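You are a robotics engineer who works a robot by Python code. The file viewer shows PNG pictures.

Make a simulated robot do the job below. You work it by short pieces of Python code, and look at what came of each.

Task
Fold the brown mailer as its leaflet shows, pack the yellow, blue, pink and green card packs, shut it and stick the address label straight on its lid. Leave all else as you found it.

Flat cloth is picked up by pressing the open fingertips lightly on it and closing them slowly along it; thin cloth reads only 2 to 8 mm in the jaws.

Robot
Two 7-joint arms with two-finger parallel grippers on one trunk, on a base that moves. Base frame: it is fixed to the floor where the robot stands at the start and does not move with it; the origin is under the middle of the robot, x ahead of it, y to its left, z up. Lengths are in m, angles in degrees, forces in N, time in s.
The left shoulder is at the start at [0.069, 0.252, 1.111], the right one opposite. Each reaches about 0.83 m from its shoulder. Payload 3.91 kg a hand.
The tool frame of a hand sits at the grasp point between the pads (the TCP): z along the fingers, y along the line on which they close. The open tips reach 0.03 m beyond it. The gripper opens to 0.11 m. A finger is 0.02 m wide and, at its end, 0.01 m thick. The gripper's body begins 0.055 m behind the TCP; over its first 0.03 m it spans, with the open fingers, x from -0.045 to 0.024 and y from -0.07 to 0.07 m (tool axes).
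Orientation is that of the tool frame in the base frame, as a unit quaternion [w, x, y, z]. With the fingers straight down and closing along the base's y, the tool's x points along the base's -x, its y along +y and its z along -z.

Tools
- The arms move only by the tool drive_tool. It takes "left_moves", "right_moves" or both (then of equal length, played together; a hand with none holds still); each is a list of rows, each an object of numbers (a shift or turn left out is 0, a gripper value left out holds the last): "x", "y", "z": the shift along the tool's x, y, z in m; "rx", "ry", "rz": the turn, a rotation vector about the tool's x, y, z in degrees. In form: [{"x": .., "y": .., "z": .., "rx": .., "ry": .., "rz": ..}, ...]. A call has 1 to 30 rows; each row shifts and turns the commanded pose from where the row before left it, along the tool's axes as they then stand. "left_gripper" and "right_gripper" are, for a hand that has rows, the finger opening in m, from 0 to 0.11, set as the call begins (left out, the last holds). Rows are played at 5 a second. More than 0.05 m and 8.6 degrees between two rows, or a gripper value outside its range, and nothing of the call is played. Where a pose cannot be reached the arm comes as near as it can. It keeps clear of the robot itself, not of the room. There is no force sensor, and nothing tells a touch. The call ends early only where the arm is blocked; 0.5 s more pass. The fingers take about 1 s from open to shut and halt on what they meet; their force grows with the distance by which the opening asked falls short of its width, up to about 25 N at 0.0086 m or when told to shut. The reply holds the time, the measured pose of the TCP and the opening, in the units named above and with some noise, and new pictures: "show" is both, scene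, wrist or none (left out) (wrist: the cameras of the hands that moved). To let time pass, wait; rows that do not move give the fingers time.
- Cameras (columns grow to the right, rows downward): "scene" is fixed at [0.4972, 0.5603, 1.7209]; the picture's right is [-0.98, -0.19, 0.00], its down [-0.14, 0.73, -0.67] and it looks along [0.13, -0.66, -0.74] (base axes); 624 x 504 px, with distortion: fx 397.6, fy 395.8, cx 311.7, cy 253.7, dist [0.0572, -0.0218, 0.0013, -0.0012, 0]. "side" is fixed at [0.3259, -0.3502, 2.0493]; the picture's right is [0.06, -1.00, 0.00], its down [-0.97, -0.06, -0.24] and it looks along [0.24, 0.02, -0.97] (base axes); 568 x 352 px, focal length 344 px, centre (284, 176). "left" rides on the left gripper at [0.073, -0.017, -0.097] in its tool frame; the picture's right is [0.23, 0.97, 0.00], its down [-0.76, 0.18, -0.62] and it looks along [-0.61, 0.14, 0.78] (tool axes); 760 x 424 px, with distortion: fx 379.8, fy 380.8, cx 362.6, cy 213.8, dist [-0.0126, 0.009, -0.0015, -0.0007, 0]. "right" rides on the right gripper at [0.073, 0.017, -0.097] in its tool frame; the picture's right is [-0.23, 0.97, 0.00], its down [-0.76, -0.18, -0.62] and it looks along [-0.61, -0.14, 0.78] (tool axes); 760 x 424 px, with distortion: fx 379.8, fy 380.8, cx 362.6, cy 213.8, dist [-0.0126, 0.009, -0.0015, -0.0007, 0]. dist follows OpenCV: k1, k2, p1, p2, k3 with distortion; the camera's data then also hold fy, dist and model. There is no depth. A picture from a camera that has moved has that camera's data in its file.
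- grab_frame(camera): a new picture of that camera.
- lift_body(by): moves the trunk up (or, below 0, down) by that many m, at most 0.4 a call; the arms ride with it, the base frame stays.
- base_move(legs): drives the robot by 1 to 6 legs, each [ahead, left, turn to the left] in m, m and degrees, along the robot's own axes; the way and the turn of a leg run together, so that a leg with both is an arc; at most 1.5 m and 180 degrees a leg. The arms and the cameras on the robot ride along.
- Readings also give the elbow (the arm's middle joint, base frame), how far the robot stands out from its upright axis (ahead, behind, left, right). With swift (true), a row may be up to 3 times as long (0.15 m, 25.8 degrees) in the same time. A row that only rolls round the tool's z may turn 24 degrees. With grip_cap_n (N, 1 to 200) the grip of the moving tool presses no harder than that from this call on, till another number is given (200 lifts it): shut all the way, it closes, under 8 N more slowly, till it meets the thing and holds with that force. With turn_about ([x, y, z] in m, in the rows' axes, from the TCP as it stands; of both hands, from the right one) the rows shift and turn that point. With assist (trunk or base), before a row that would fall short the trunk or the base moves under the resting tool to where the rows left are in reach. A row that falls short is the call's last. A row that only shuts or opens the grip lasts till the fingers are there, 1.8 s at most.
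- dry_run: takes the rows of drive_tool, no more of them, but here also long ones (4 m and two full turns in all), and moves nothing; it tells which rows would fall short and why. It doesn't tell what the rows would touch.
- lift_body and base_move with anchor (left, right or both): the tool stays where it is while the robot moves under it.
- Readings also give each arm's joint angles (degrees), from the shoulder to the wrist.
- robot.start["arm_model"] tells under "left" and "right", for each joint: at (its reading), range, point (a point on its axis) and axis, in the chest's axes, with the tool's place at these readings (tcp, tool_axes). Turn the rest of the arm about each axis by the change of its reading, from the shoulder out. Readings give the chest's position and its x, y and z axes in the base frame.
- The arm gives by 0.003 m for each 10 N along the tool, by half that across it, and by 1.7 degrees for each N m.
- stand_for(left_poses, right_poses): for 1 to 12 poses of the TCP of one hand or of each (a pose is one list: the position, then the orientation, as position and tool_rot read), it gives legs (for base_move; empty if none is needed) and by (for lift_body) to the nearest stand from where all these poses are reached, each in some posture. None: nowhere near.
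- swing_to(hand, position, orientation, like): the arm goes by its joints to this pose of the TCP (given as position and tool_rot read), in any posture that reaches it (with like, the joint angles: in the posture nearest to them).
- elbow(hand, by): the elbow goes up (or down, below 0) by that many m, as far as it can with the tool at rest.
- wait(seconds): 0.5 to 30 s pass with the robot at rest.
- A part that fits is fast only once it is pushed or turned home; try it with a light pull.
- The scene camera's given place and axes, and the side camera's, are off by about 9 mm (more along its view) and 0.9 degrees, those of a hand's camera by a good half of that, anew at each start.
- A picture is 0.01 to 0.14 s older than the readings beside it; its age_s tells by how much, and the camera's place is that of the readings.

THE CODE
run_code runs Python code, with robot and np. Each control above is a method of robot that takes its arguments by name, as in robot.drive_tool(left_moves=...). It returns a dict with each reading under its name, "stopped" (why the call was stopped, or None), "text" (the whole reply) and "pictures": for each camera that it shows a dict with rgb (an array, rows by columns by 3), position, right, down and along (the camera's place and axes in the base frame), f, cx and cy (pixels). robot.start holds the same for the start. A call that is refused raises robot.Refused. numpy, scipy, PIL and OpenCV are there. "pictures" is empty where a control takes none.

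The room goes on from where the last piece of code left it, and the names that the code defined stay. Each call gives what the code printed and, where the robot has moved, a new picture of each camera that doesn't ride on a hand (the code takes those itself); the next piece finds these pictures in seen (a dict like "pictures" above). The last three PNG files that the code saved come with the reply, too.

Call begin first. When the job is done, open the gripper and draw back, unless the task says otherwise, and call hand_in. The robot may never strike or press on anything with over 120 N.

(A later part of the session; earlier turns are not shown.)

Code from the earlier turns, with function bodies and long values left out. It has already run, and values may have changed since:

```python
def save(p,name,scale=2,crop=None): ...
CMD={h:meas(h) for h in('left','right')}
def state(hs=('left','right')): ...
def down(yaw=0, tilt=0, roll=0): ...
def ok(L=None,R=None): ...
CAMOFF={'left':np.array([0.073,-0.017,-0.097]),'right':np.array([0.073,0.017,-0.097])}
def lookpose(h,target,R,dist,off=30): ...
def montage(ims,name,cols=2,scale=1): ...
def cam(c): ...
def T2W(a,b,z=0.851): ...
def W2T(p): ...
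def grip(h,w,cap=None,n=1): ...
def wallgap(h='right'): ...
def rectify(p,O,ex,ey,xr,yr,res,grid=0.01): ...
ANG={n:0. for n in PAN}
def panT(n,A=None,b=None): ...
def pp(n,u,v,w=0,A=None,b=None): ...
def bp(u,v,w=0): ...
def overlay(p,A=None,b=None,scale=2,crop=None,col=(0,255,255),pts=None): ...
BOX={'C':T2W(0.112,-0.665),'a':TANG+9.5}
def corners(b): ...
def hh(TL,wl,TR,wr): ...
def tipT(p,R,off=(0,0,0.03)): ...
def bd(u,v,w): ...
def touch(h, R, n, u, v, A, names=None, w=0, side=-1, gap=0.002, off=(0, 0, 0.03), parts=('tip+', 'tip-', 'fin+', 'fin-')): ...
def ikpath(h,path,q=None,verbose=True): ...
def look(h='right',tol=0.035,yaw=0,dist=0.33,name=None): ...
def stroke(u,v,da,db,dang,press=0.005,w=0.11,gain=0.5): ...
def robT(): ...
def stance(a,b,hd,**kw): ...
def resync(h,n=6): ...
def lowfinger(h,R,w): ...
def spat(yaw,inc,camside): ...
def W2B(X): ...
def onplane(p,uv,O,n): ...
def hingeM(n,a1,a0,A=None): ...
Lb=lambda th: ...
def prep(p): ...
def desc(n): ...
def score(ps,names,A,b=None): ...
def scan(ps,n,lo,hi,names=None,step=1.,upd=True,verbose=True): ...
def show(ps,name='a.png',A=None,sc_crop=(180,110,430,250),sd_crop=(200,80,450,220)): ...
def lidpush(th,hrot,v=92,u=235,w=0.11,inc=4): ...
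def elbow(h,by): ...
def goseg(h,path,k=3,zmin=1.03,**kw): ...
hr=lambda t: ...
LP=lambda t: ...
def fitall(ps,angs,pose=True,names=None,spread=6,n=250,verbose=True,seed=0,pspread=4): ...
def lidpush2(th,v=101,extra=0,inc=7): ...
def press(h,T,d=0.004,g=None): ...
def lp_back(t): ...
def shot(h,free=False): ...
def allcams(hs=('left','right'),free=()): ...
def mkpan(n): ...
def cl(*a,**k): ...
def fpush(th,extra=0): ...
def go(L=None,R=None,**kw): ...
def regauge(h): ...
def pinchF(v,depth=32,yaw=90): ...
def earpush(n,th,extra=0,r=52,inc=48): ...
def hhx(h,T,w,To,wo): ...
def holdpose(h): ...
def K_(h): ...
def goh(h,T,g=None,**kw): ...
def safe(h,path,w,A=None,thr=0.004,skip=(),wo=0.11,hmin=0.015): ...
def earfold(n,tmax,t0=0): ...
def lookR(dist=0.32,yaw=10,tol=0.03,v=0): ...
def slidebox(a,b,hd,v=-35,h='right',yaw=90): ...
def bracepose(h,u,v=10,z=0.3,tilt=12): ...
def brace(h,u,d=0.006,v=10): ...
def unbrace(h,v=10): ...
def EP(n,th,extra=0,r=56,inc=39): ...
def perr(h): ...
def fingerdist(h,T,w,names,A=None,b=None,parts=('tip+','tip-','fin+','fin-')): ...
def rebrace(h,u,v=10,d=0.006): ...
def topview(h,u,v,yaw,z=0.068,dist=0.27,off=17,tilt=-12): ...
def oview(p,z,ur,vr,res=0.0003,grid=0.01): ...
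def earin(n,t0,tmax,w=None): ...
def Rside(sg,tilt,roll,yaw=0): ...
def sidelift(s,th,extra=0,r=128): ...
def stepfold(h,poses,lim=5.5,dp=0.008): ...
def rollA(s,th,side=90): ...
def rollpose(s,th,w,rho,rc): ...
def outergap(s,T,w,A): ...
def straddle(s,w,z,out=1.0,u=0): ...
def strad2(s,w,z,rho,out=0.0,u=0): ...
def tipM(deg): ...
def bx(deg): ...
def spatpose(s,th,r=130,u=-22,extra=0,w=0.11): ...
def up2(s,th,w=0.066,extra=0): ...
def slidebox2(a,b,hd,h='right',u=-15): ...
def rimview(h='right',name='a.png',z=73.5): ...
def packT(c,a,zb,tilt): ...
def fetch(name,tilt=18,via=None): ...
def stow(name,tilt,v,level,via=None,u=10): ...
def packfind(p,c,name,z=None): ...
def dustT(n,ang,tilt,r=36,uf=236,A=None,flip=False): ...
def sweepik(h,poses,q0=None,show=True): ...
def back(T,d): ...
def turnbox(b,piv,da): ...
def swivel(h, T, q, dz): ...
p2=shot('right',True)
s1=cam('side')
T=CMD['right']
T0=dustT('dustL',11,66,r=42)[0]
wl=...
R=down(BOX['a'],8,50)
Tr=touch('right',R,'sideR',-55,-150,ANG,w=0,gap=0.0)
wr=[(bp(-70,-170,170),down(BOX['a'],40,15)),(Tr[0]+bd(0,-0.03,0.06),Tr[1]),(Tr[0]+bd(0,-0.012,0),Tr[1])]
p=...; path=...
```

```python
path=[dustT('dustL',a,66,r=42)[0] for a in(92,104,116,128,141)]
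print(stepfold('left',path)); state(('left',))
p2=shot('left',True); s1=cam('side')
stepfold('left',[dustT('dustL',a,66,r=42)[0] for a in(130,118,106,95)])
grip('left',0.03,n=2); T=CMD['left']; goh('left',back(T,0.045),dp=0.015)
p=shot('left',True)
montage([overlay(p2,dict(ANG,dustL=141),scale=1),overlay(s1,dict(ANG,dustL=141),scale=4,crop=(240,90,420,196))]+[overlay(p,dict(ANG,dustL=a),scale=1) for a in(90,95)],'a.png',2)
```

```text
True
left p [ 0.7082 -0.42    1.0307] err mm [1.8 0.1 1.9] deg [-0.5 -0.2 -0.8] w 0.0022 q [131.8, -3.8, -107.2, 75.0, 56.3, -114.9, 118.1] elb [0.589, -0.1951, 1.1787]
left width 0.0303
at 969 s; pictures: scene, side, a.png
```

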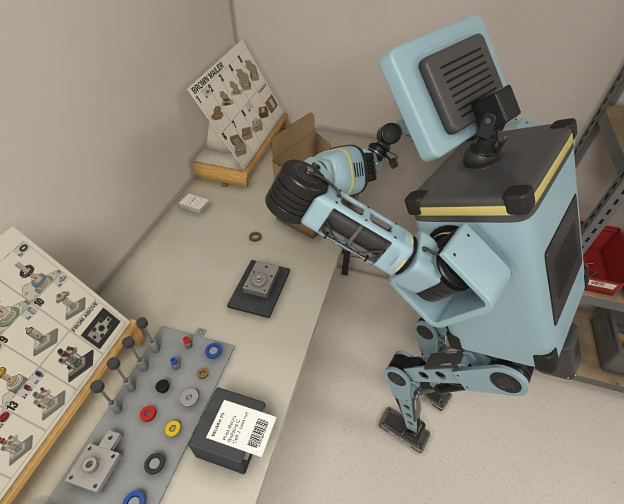

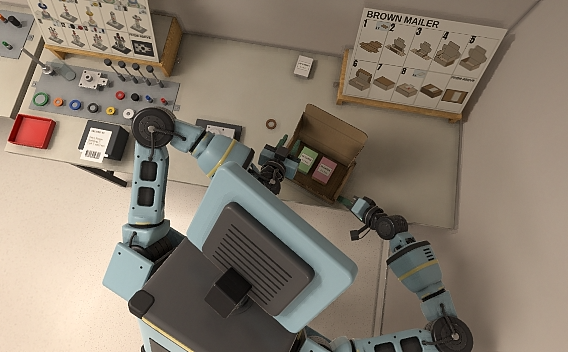

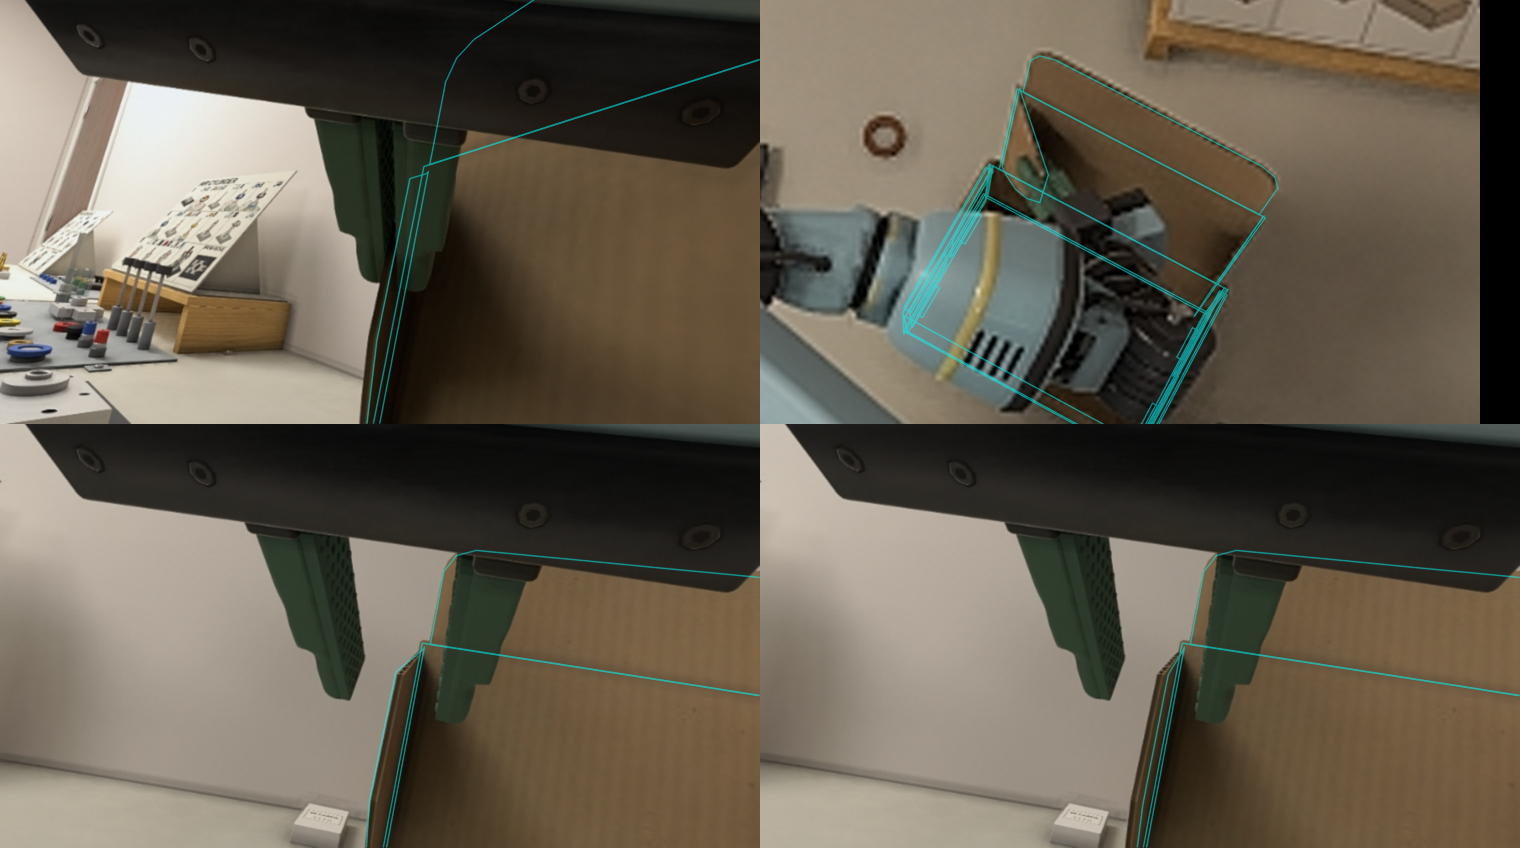

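```python
ANG['dustL']=92
goh('right',(Tr[0]+bd(0,-0.02,0),Tr[1]),dp=0.012)
Tv=lookpose('left',bp(40,0,130),down(BOX['a']-8,35),0.27,off=25)
print(W2B(Tv[0]),W2T(Tv[0]))
w=[(CMD['left'][0]+bd(-0.03,0,0.03),CMD['left'][1]),Tv]
if safe('left',w,0.11):
    goh('left',w[0]); goh('left',Tv,0.11)
    p=shot('left',True)
    O=pp('lid',236,0,0); eh=panT('lid')[1][:,0]; en=panT('lid')[1][:,2]
    i1=rectify(p,O,bd(0,-1,0),-eh,(-0.13,0.13),(-0.07,0.09),0.00035,0.01)
    i2=rectify(p,O+en*0.0625,bd(0,-1,0),-eh,(-0.13,0.13),(-0.07,0.09),0.00035,0.01)
    montage([overlay(p,scale=1),i1,i2],'a.png',2)
```

```text
[-77.4636   6.5455 226.7434] [ 0.0523 -0.4031  1.0797]
at 972 s; pictures: scene, side, a.png
```

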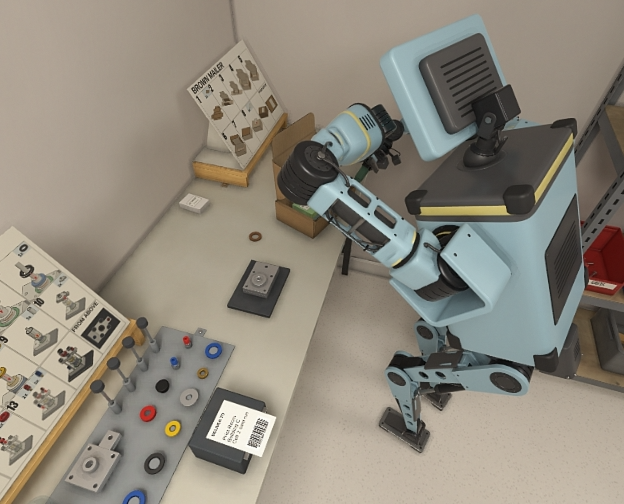

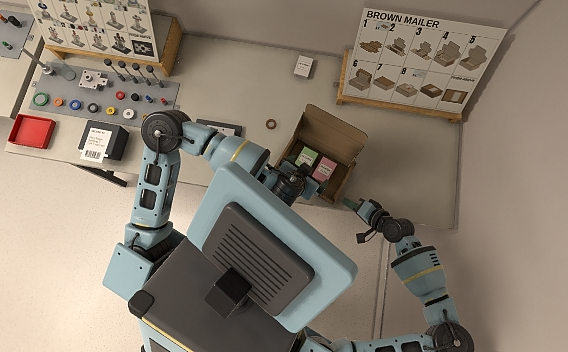

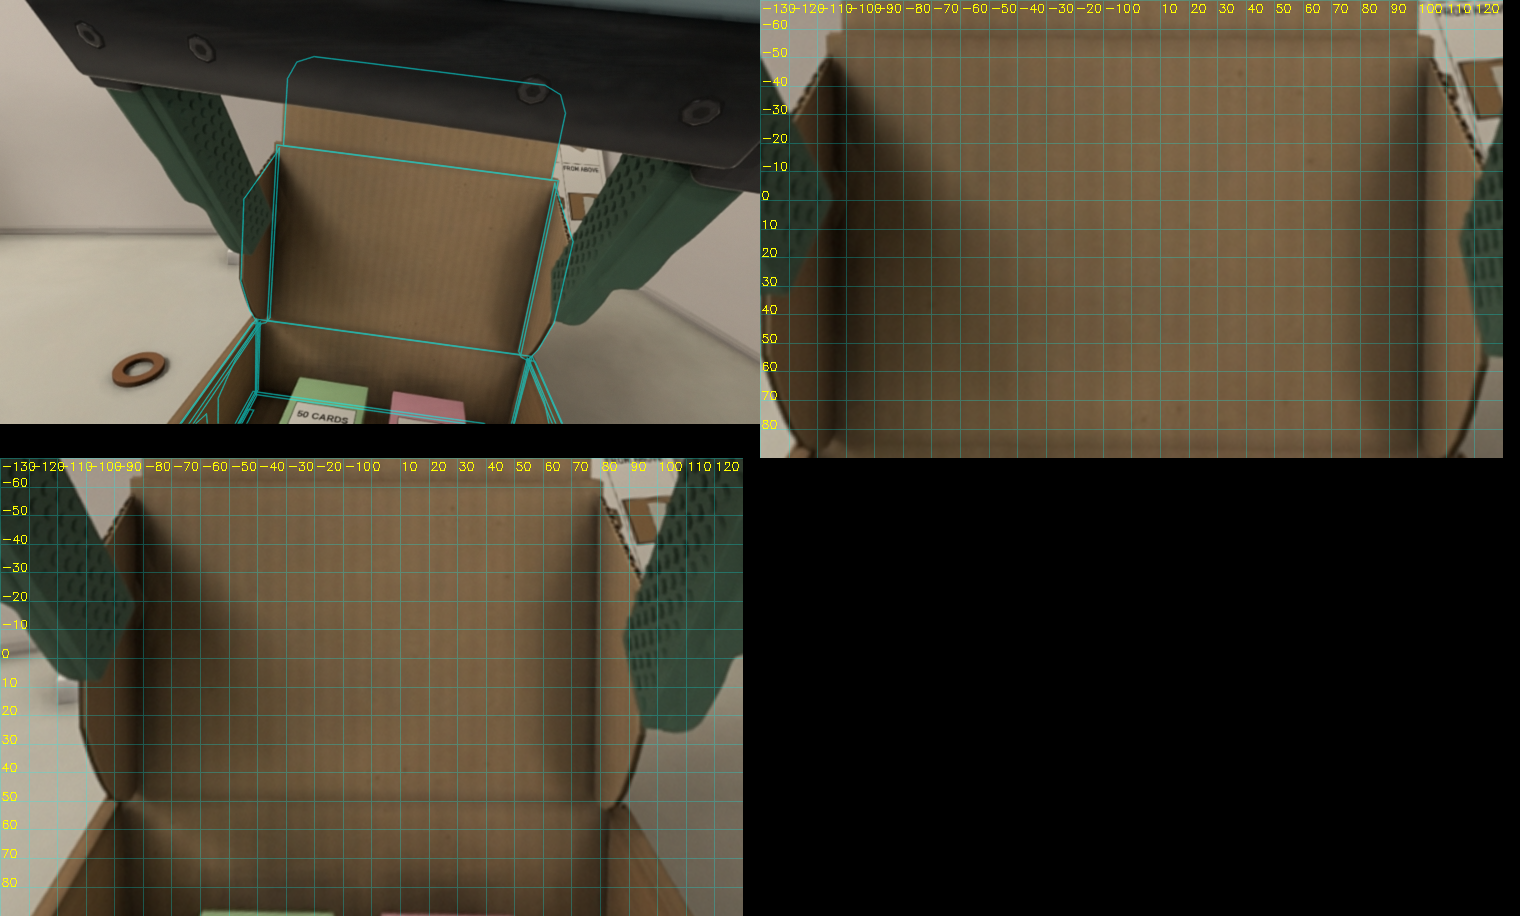

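```python
ANG['dustL']=93; ANG['dustR']=98
BOX['C']=BOX['C']+bd(0,0.0007,0)
def tuckT(ang,v=-35,r=38,lean=0,A=None):
    A=dict(A or ANG,tuck=ang); M=panT('tuck',A); er=M[1][:,0]; ev=M[1][:,1]; t=np.radians(lean)
    z=-(np.cos(t)*er+np.sin(t)*ev); x=np.cos(t)*ev-np.sin(t)*er
    return tipT(pp('tuck',292+r,v,0,A),np.c_[x,np.cross(z,x),z]),A
Rs=down(BOX['a']+105,40)
Tr=touch('right',Rs,'back',74+35,-98,ANG,w=0,gap=0.0003)
print(W2B(Tr[0]+Tr[1][:,2]*0.03),cl('right',Tr,0.0,thr=0.015))
wr=[(bp(-30,-190,110),down(BOX['a']+30,25,30)),(Tr[0]+bd(0.015,-0.06,0.05),Tr[1]),(Tr[0]+bd(0.012,0,0),Tr[1])]
ikpath('right',wr+[Tr]); print(safe('right',wr,0.0))
for lean in(0,20):
    print(lean); P=[tuckT(a,lean=lean) for a in(0,35,70,104)]
    sweepik('left',[x[0] for x in P])
    for T,A in P: print([c for c in cl('left',T,0.004,A,thr=0.02) if not(c[1]=='tuck' and c[0][:3] in('tip','fin'))],hh(T,0.004,Tr,0))
```

```text
[ 87.6089 -98.      32.9392] [('tip+', 'back', 2.5), ('fin+', 'back', 0.3), ('tip-', 'back', 11.3), ('fin-', 'back', 14.6), ('tip+', 'lid', 13.9), ('fin+', 'lid', 10.6), ('tip+', 'eBR', 4.6), ('fin+', 'eBR', -1.0), ('tip-', 'eBR', 14.1), ('fin-', 'eBR', 13.9), ('fin+', 'dustR', 12.6), ('tip+', 'sideR', 6.0), ('fin+', 'sideR', 0.5), ('tip+', 'spR', 13.8), ('fin+', 'spR', 5.2), ('tip+', 'inR', 9.5), ('fin+', 'inR', 4.0)]
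True [ 128.   55. -103.  104.  117.  -52.   15.] elbow [-0.31 -0.82  1.14]
True [117.  17. -88.  29. 128. -92. -93.] elbow [-0.14 -0.68  1.11]
True [113.  13. -88.  31. 127. -85. -91.] elbow [-0.13 -0.66  1.08]
True [113.  18. -88.  41. 127. -82. -87.] elbow [-0.14 -0.68  1.08]
True
0
   False 8 [ 139.  -12.  -89.   25.  105. -107.  -49.] [-0.   -0.23  1.23]
   True 26 [144.   3. -96.  70.  88. -83. -21.] [ 0.03 -0.15  1.26]
   True 21 [ 149.    5. -111.  102.   50.  -79.   18.] [ 0.03 -0.13  1.27]
   True 15 [ 142.   -5. -129.  104.   15. -100.   42.] [ 0.02 -0.19  1.23]
[] (np.float64(0.13), 'tip+', 'wrist')
[] (np.float64(0.134), 'tip-', 'body')
[] (np.float64(0.121), 'body', 'body')
[] (np.float64(0.072), 'body', 'body')
20
   False 17 [136.  -6. -84.  25. 113. -98. -51.] [ 0.02 -0.2   1.22]
   True 30 [140.  15. -92.  81.  90. -66. -25.] [ 0.06 -0.08  1.23]
   True 29 [ 141.   20. -104.  110.   37.  -62.   11.] [ 0.06 -0.05  1.23]
   True 30 [ 129.   16. -117.  113.  -14.  -80.   25.] [ 0.08 -0.08  1.16]
[] (np.float64(0.132), 'tip+', 'wrist')
[] (np.float64(0.137), 'tip-', 'body2')
[] (np.float64(0.124), 'tip-', 'body')
[] (np.float64(0.104), 'body', 'body')
at 972 s; pictures: scene, side
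```

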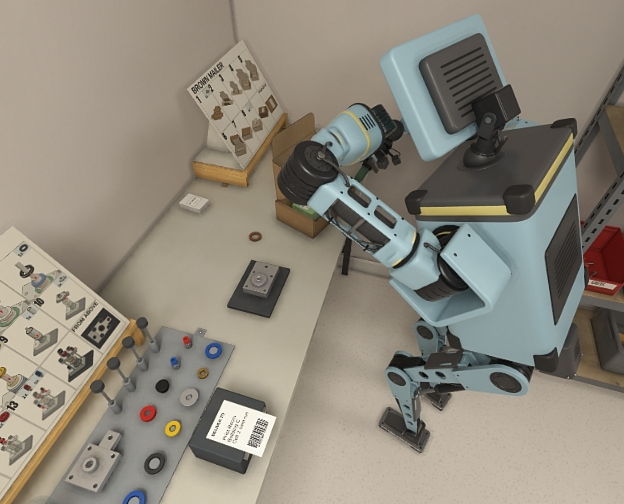

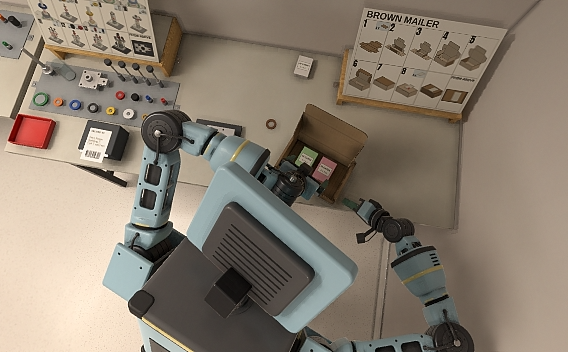

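```python
w1=[wr[0],(Tr[0]+bd(0.005,-0.05,0.05),Tr[1])]
if safe('right',w1,0.0):
    goh('right',w1,0.0); stance(-0.355,-0.24,-20.3,anchor='both')
T0=tuckT(0,v=-10,lean=20)[0]
wl=[(bp(-40,20,300),down(BOX['a']-40,25)),(T0[0]+bd(-0.03,0.02,0.06),T0[1]),back(T0,0.05)]
ikpath('left',wl+[T0]+[tuckT(a,v=-10,lean=20)[0] for a in(35,70,104)]); ikpath('right',[Tr])
if safe('left',wl,0.04):
    goh('left',wl,0.04); state()
    p=shot('left',True); pr=shot('right',True)
    montage([overlay(p,scale=1),overlay(pr,scale=1)],'a.png',2)
```

```text
None [ -0.349  -0.238 -20.206] wall gap 0.195
True [148.  22. -87. 102. 102. -80.  45.] elbow [ 0.1  -0.03  1.27]
True [ 141.    5.  -79.   48.  116. -101.  -36.] elbow [ 0.09 -0.13  1.24]
True [ 141.   -3.  -81.   30.  114. -103.  -46.] elbow [ 0.07 -0.18  1.24]
True [136.   1. -81.  42. 113. -97. -41.] elbow [ 0.09 -0.16  1.21]
True [140.  19. -89.  93.  87. -70. -16.] elbow [ 0.11 -0.06  1.23]
True [ 141.   22. -101.  119.   37.  -70.   14.] elbow [ 0.12 -0.04  1.23]
True [ 131.   16. -118.  121.  -13.  -89.   24.] elbow [ 0.13 -0.08  1.17]
True [112.  31. -88.  64. 124. -76. -79.] elbow [-0.14 -0.74  1.08]
left p [ 0.7397 -0.4727  1.1819] err mm [-0.9 -0.2  0. ] deg [-0.1  0.1 -0.1] w 0.0396 q [140.0, -2.8, -78.6, 30.5, 111.7, -103.9, -46.0] elb [0.6283, -0.1838, 1.2385]
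right p [ 0.6616 -0.6405  0.9614] err mm [ 0.  -0.  -0.1] deg [-0.  0. -0.] w 0.0002 q [116.3, 34.4, -86.2, 61.8, 126.3, -83.5, -80.5] elb [0.3324, -0.7317, 1.1024]
at 984 s; pictures: scene, side, a.png
```

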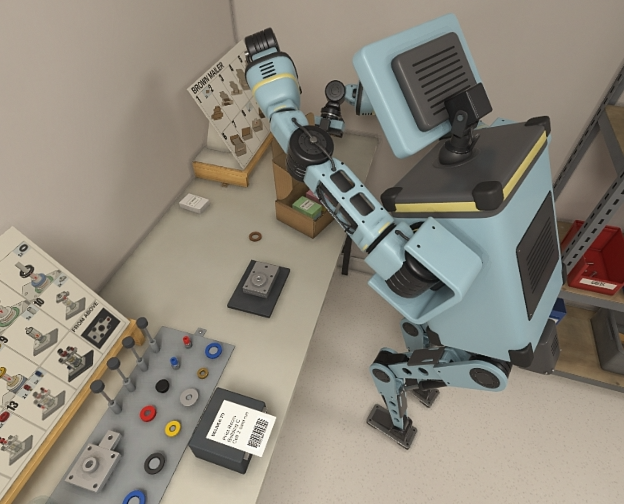

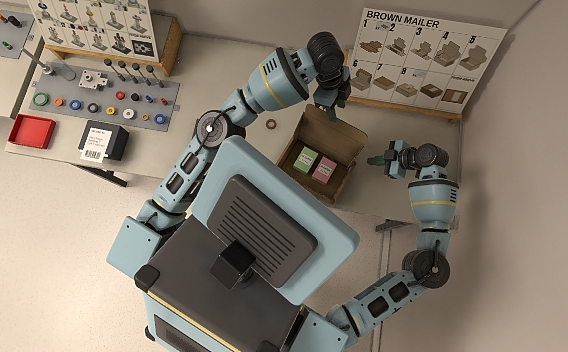

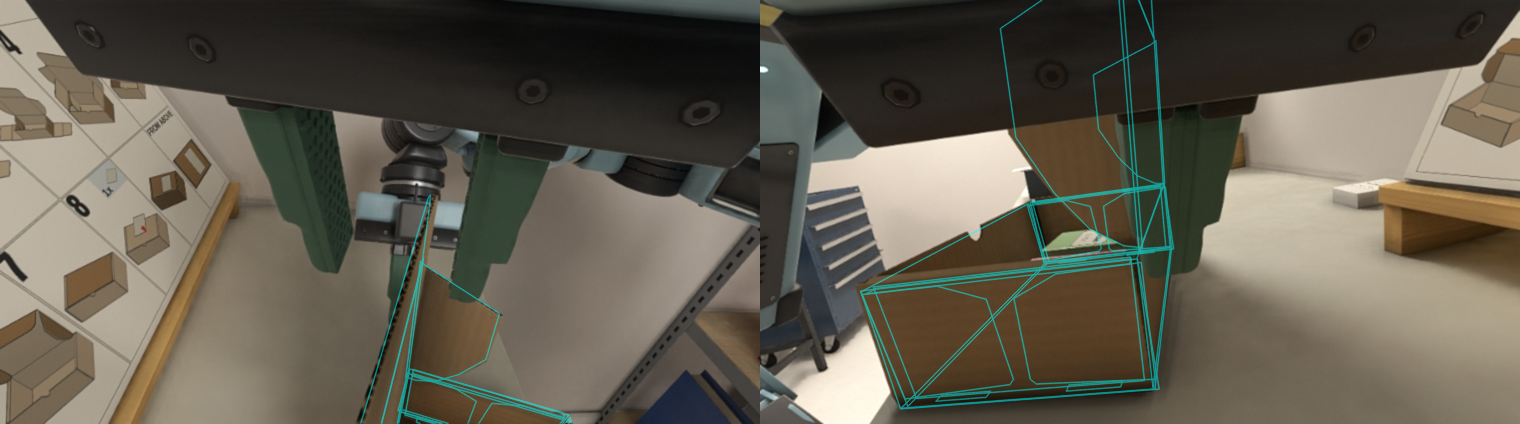

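```python
i1=rectify(pr,bp(0,-117.5,0),bd(1,0,0),bd(0,0,-1),(-0.1,0.1),(-0.1,0.012),0.00025,0.01)
i2=rectify(pr,bp(-76,0,0),bd(0,1,0),bd(0,0,-1),(-0.125,0.125),(-0.1,-0.04),0.00025,0.01)
montage([i1,i2],'a.png',1)
save(pr['rgb'][::-1,::-1][150:424,80:460].copy(),'b.png',3)
```

```text
at 984 s; pictures: a.png, b.png
```

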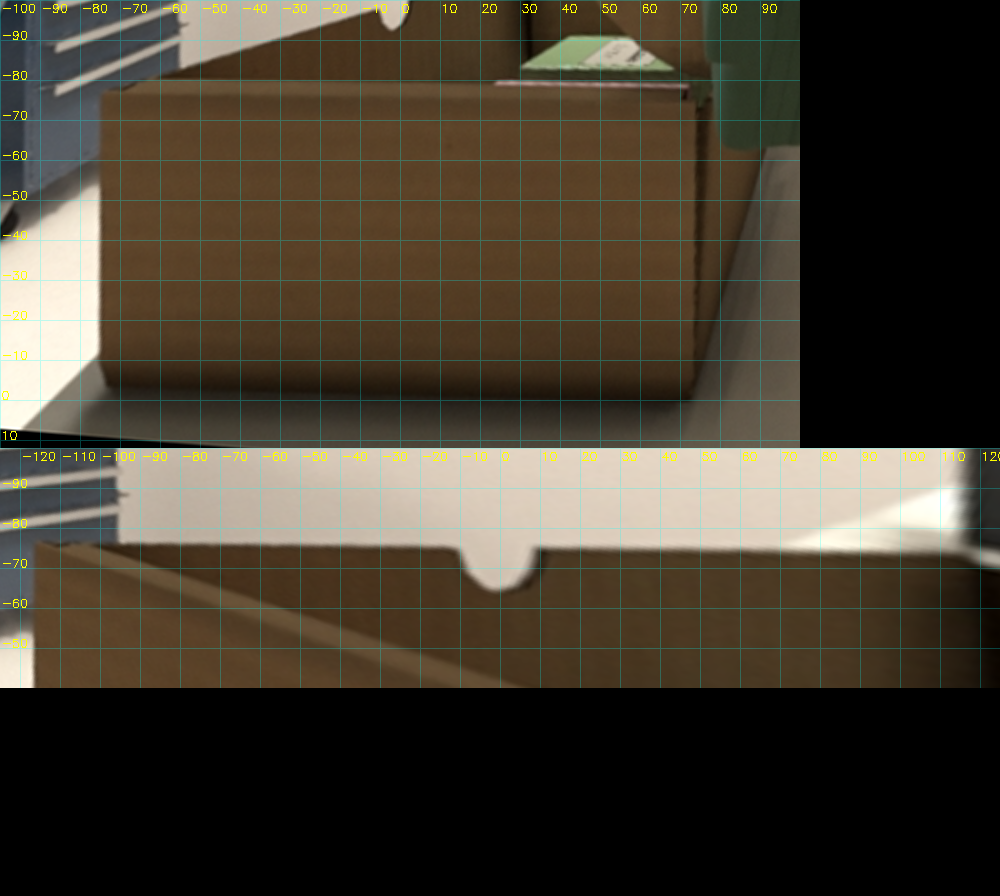

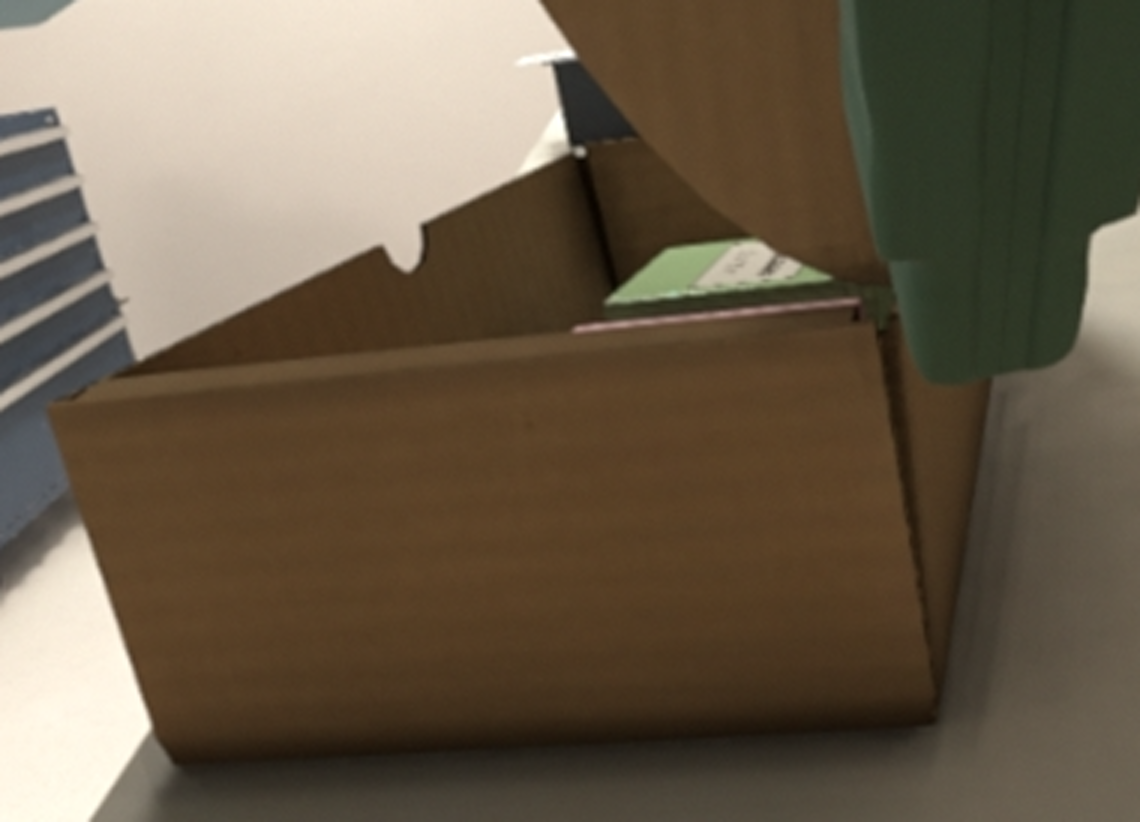

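```python
goh('right',[(Tr[0]+bd(0.012,-0.03,0.02),Tr[1]),(Tr[0]+bd(0.010,0,0),Tr[1])],dp=0.015); goh('right',Tr,dp=0.003); state(('right',))
goh('left',T0,dp=0.012); w=grip('left',0.0,cap=22,n=2)
if 0<w<0.006:
    print(stepfold('left',[tuckT(a,v=-10,lean=20)[0] for a in(12,24,36,48,60)])); 
    p=shot('left',True); pr=shot('right',True); A=dict(ANG,tuck=60); state()
    montage([overlay(p,A,scale=1),overlay(pr,A,scale=1),overlay(cam('side'),A,scale=4,crop=(240,90,420,196)),overlay(cam('scene'),A,scale=3.5,crop=(220,110,420,235))],'a.png',2)
```

```text
right p [ 0.6777 -0.5909  0.9078] err mm [-0.4  0.2 -1.1] deg [-0.1 -0.2 -0.2] w 0.0002 q [111.0, 30.7, -87.2, 64.3, 123.6, -75.6, -78.6] elb [0.346, -0.7182, 1.0773]
left width 0.0022 
True
left p [ 0.6736 -0.4605  1.107 ] err mm [-2.8 -0.3  1.6] deg [-0.1  0.  -0.3] w 0.0022 q [139.6, 22.4, -94.4, 114.1, 52.1, -68.3, 4.6] elb [0.6845, -0.0494, 1.2269]
right p [ 0.6777 -0.5909  0.9068] err mm [-0.4  0.2 -2.1] deg [-0.2 -0.1 -0.3] w 0.0002 q [111.5, 30.7, -87.0, 64.6, 123.6, -75.7, -78.3] elb [0.3475, -0.719, 1.076]
at 994 s; pictures: scene, side, a.png
```

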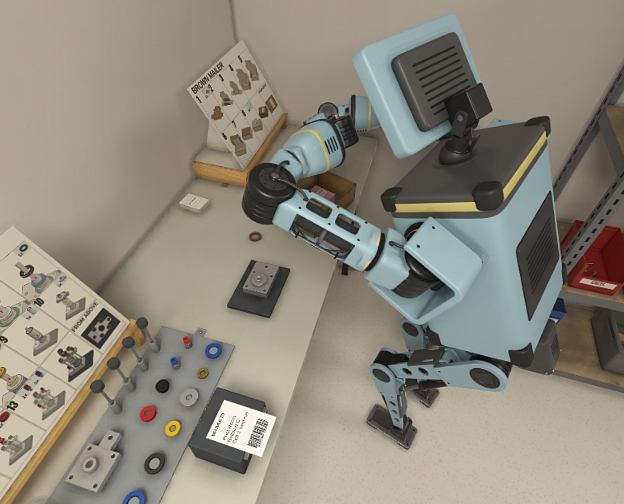

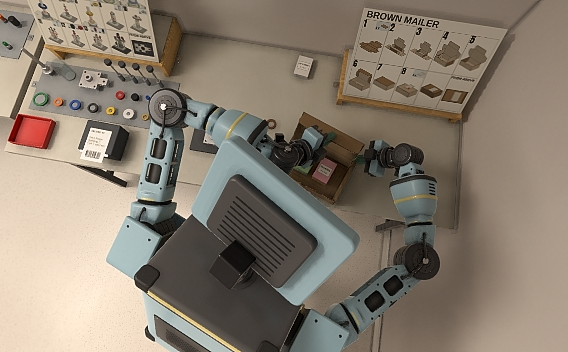

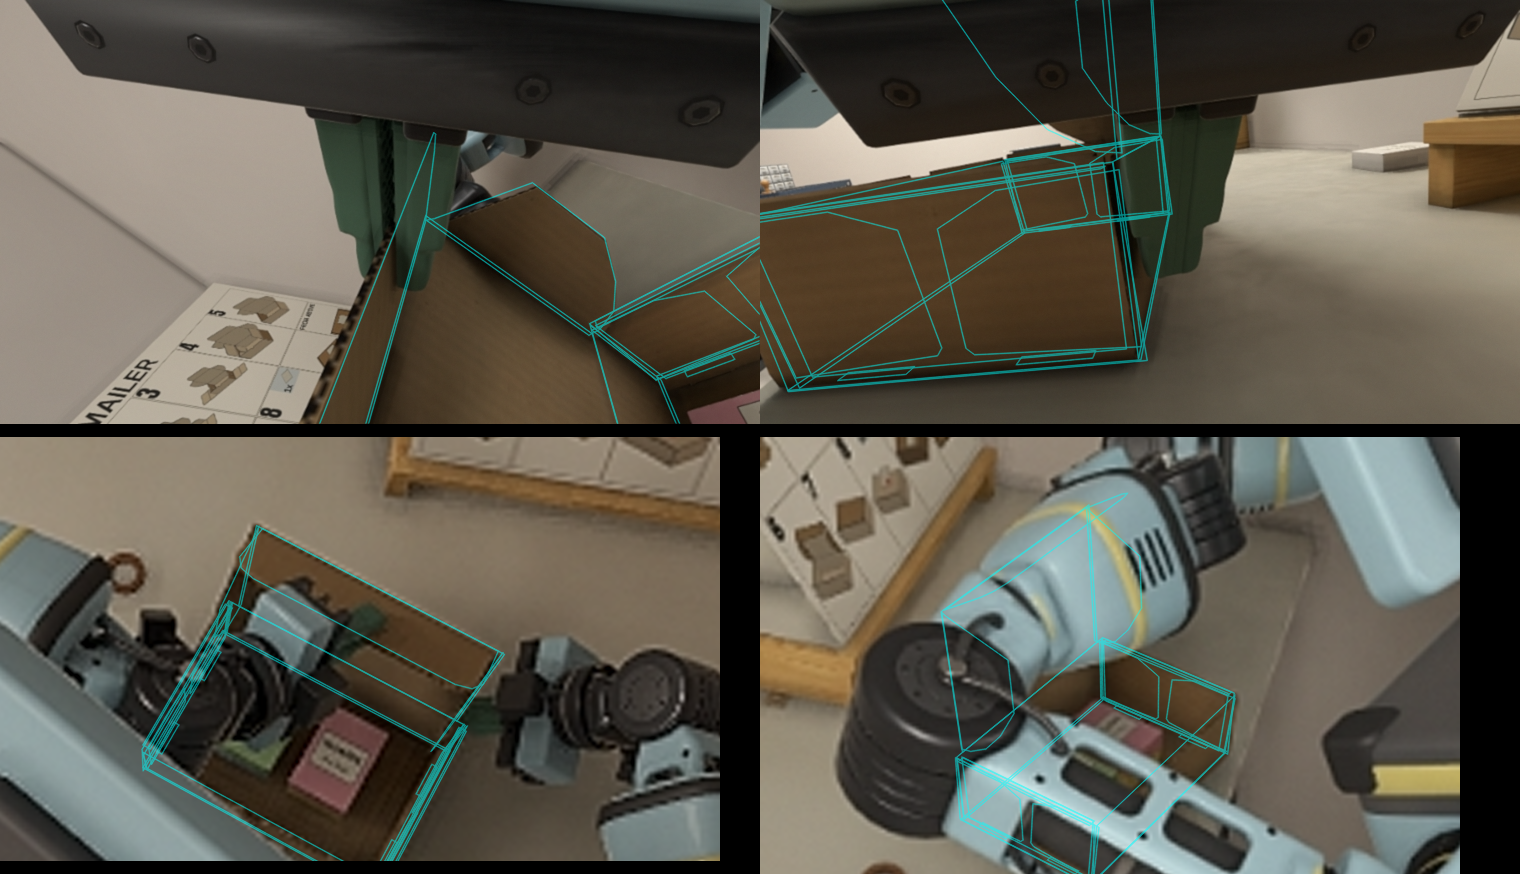

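```python
print(stepfold('left',[tuckT(a,v=-10,lean=20)[0] for a in(72,84,95,104)])); p2=shot('left',True); state(('left',))
stepfold('left',[tuckT(a,v=-10,lean=20)[0] for a in(92,80,66)])
grip('left',0.035,n=2); T=CMD['left']; goh('left',back(T,0.05),dp=0.015)
p=shot('left',True)
montage([overlay(p2,dict(ANG,tuck=104),scale=1),overlay(cam('side'),dict(ANG,tuck=62),scale=4,crop=(240,90,420,196))]+[overlay(p,dict(ANG,tuck=a),scale=1) for a in(60,70)],'a.png',2)
```

```text
True
left p [ 0.6652 -0.4561  1.0579] err mm [-2.4 -0.2  1.1] deg [ 0.   0.  -0.4] w 0.0022 q [128.6, 17.2, -114.8, 121.9, -14.0, -87.9, 20.9] elb [0.6961, -0.0885, 1.1528]
left width 0.0355
at 1001 s; pictures: scene, side, a.png
```

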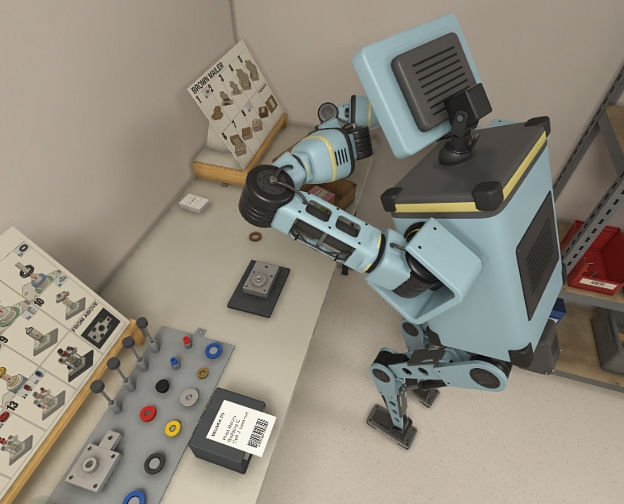

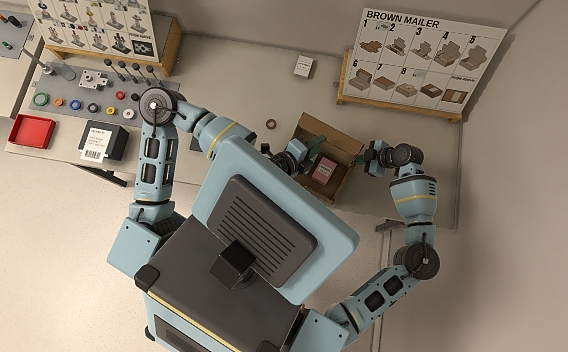

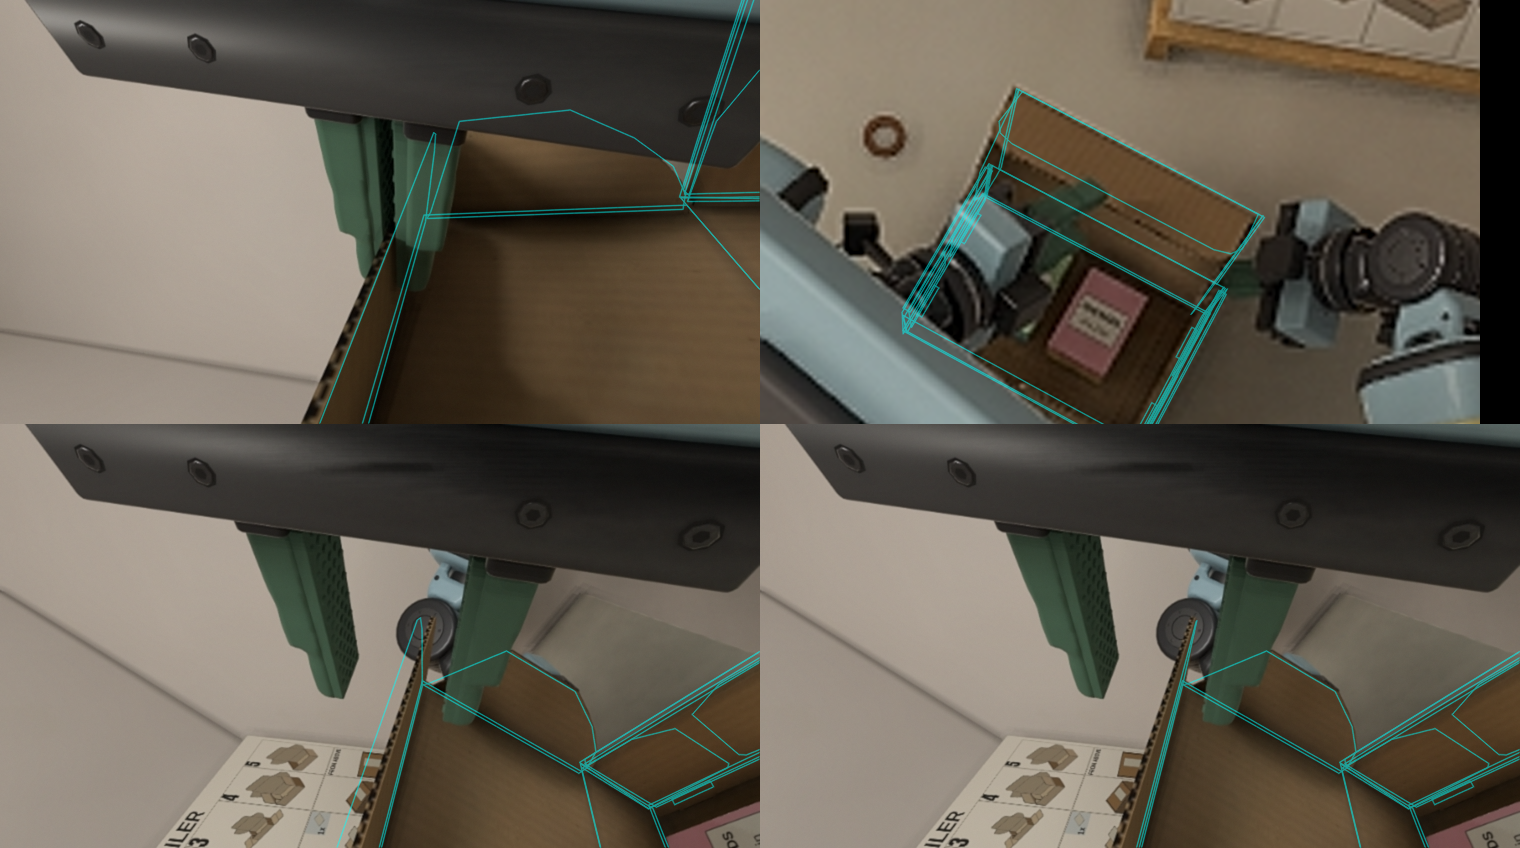

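```python
ANG['tuck']=68
def Rcl(t):
    z=bd(np.sin(np.radians(t)),0,-np.cos(np.radians(t))); x=bd(0,1,0); return np.c_[x,np.cross(z,x),z]
def closeT(th,ph,t,W,v=-55,r0=38,gap=0.0):
    A=dict(ANG,lid=th,tuck=ph); R=Rcl(t); c=bd(np.cos(np.radians(t)),0,np.sin(np.radians(t))); n=-panT('tuck',A)[1][:,2]
    if c@n>0: I=pp('tuck',292+r0+8,v,-1.5-gap,A)+c*0.008
    else: I=pp('tuck',292+r0,v,-1.5-gap,A)
    return tipT(I+c*W/2,R),A
def backgap(T,A,W):
    c=np.cross(bd(0,1,0),T[1][:,2]); c*=np.sign(c@bd(1,0,0)); M=panT('lid',A)
    P=[T[0]+T[1][:,2]*0.03+c*(W/2+k) for k in(0,0.009)]
    return [np.round((M[1].T@(p-M[0]))*1000,1) for p in P]
W=0.046
PATH=[(-2.2,68,15),(5,75,15),(12,82,16),(20,89,18),(28,96,20),(36,101,22),(45,103,25),(54,103,28),(62,103,30),(68,103,32),(73,103,33)]
for th,ph,t in PATH:
    T,A=closeT(th,ph,t,W); print(th,ph,np.round(W2B(T[0])),'tuck tip',np.round(W2B(pp('tuck',357,0,-1.5,A)),1),'backfinger',backgap(T,A,W)[0],[c for c in cl('left',T,W,A,thr=0.008) if c[1]!='tuck'],hh(T,W,Tr,0)[0])
Tv=(bp(-74,40,260)-Rcl(0)@CAMOFF['left']*[1,1,1],Rcl(0)); Tv=(Tv[0]+bd(0,0,0.03),Tv[1])
w=[(CMD['left'][0]+bd(-0.04,0,0.01),CMD['left'][1]),Tv]
if safe('left',w,0.11):
    goh('left',w[0]); goh('left',Tv,0.11); p=shot('left',True); print(W2B(p['position']))
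    i1=rectify(p,bp(0,0,75),bd(0,-1,0),bd(-1,0,0),(-0.08,0.14),(-0.02,0.1),0.00025,0.01)
    montage([overlay(p,scale=1),i1],'a.png',2)
```

```text
-2.2 68 [ 70. -55. 274.] tuck tip [ 31.    0.  245.2] backfinger [327.4 -55.   -9.7] [] 0.112
5 75 [ 48. -55. 263.] tuck tip [  7.5  -0.  230.4] backfinger [315.6 -55.   -9.8] [] 0.112
12 82 [ 29. -55. 251.] tuck tip [-11.5  -0.  212.8] backfinger [304.5 -55.   -9.6] [] 0.11
20 89 [ 10. -55. 235.] tuck tip [-28.4   0.  191.3] backfinger [293.3 -55.   -9.5] [] 0.104
28 96 [ -6. -55. 219.] tuck tip [-40.2   0.  168.4] backfinger [283.6 -55.   -9.5] [] 0.098
36 101 [-19. -55. 202.] tuck tip [-48.6  -0.  147. ] backfinger [275.6 -55.   -9.3] [] 0.09
45 103 [-33. -55. 184.] tuck tip [-56.9   0.  125. ] backfinger [269.6 -55.   -8.3] [] 0.084
54 103 [-46. -55. 165.] tuck tip [-63.5   0.  103.4] backfinger [265.1 -55.   -6.7] [('tip+', 'lid', 6.7)] 0.08
62 103 [-53. -55. 147.] tuck tip [-66.4  -0.   83.5] backfinger [260.8 -55.   -4.5] [('tip+', 'lid', 4.7)] 0.079
68 103 [-58. -55. 133.] tuck tip [-66.8   0.   68.5] backfinger [258.1 -55.   -2.8] [('tip+', 'lid', 2.8)] 0.081
73 103 [-60. -55. 120.] tuck tip [-65.9  -0.   55.9] backfinger [255.4 -55.   -1. ] [('tip+', 'lid', 1.7)] 0.083
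[-73.4437  38.1522 288.3499]
at 1004 s; pictures: scene, side, a.png
```

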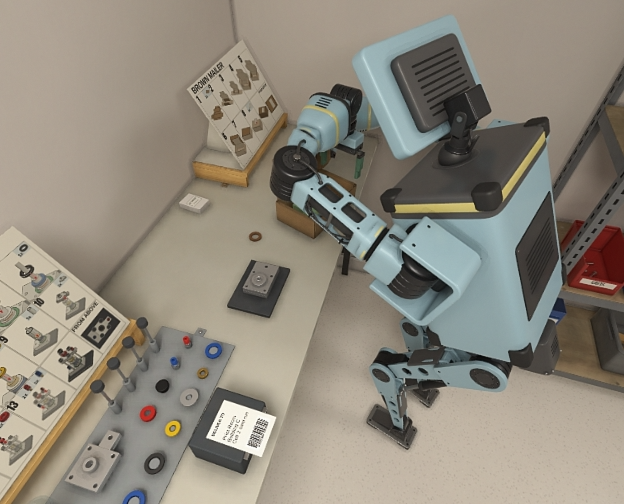

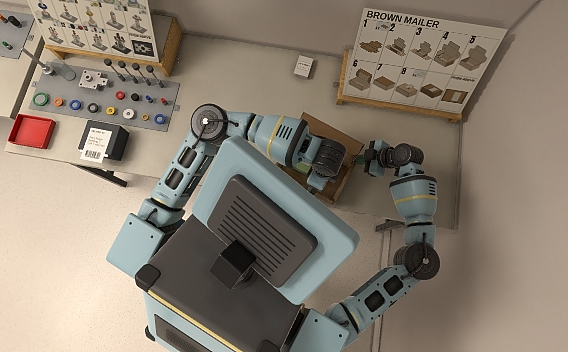

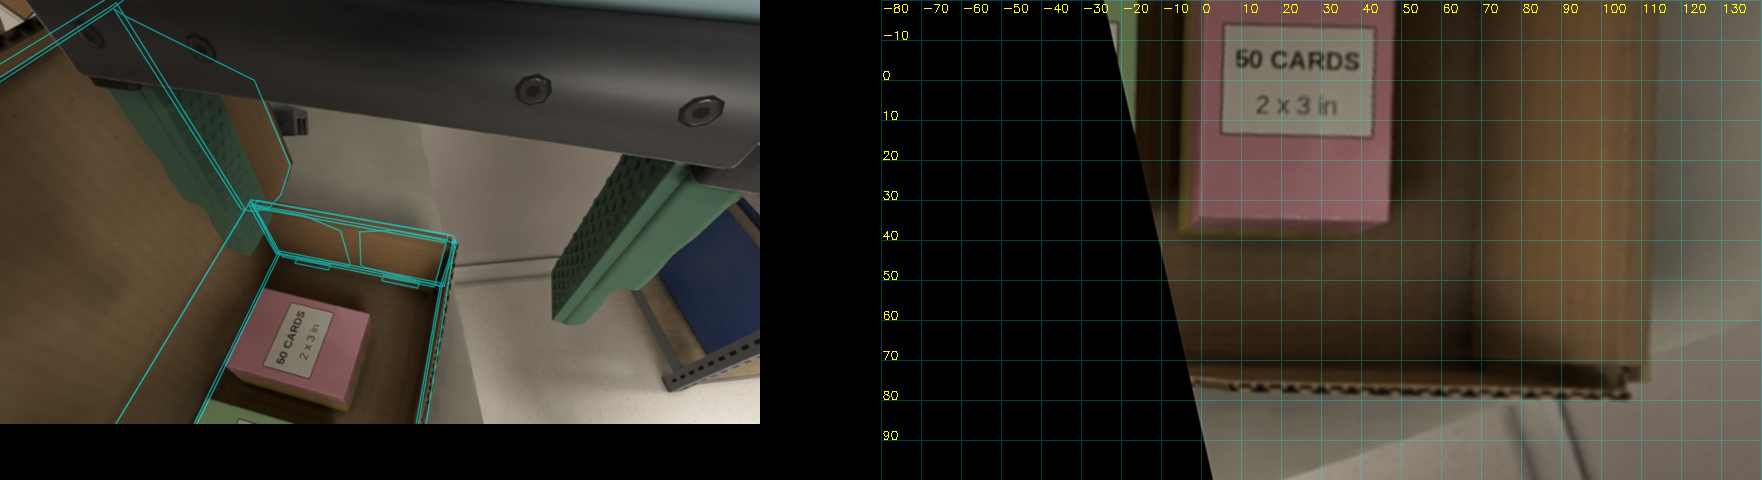

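```python
T0,_=closeT(-2.2,68,15,W,gap=3)
w=[(bp(-20,-40,310),Rcl(10)),(T0[0]+bd(-0.005,0,0.025),T0[1])]
poses=[closeT(*x,W)[0] for x in PATH]
ikpath('left',w+poses[::3])
if safe('left',w,W) and ok(L=w+[T0]+poses):
    goh('left',w,W); goh('left',T0,dp=0.008); pa=shot('left',True)
    print(stepfold('left',poses[:4],dp=0.006)); pb=shot('left',True); Ab=closeT(*PATH[3],W)[1]
    print(stepfold('left',poses[4:7],dp=0.006)); pc=shot('left',True); Ac=closeT(*PATH[6],W)[1]; state()
    montage([overlay(pa,scale=1),overlay(pb,Ab,scale=1),overlay(pc,Ac,scale=1),overlay(shot('right',True),Ac,scale=1)],'a.png',2)
```

```text
True [ 146.   -0.  -83.   72.  104. -102.  -14.] elbow [ 0.07 -0.16  1.26]
True [144.  -9. -87.  49.  97. -98. -30.] elbow [ 0.05 -0.21  1.25]
True [142.  -8. -88.  52.  96. -95. -29.] elbow [ 0.06 -0.2   1.24]
True [141.  -0. -90.  78.  93. -91. -11.] elbow [ 0.08 -0.16  1.23]
True [140.   2. -94.  96.  85. -87.   5.] elbow [ 0.09 -0.15  1.23]
True [ 138.   -0. -100.  105.   75.  -84.   18.] elbow [ 0.09 -0.16  1.21]
True
True
left p [ 0.5895 -0.4804  1.0378] err mm [-2.4  0.1  0.6] deg [-0.1  0.5 -0. ] w 0.0468 q [140.5, 1.6, -94.1, 95.4, 86.4, -86.4, 5.0] elb [0.643, -0.1665, 1.2288]
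right p [ 0.6778 -0.5909  0.9074] err mm [-0.3  0.2 -1.5] deg [-0.1 -0.2 -0.2] w 0.0002 q [111.9, 30.9, -86.7, 65.0, 123.4, -76.0, -77.8] elb [0.3467, -0.7157, 1.0724]
at 1016 s; pictures: scene, side, a.png
```

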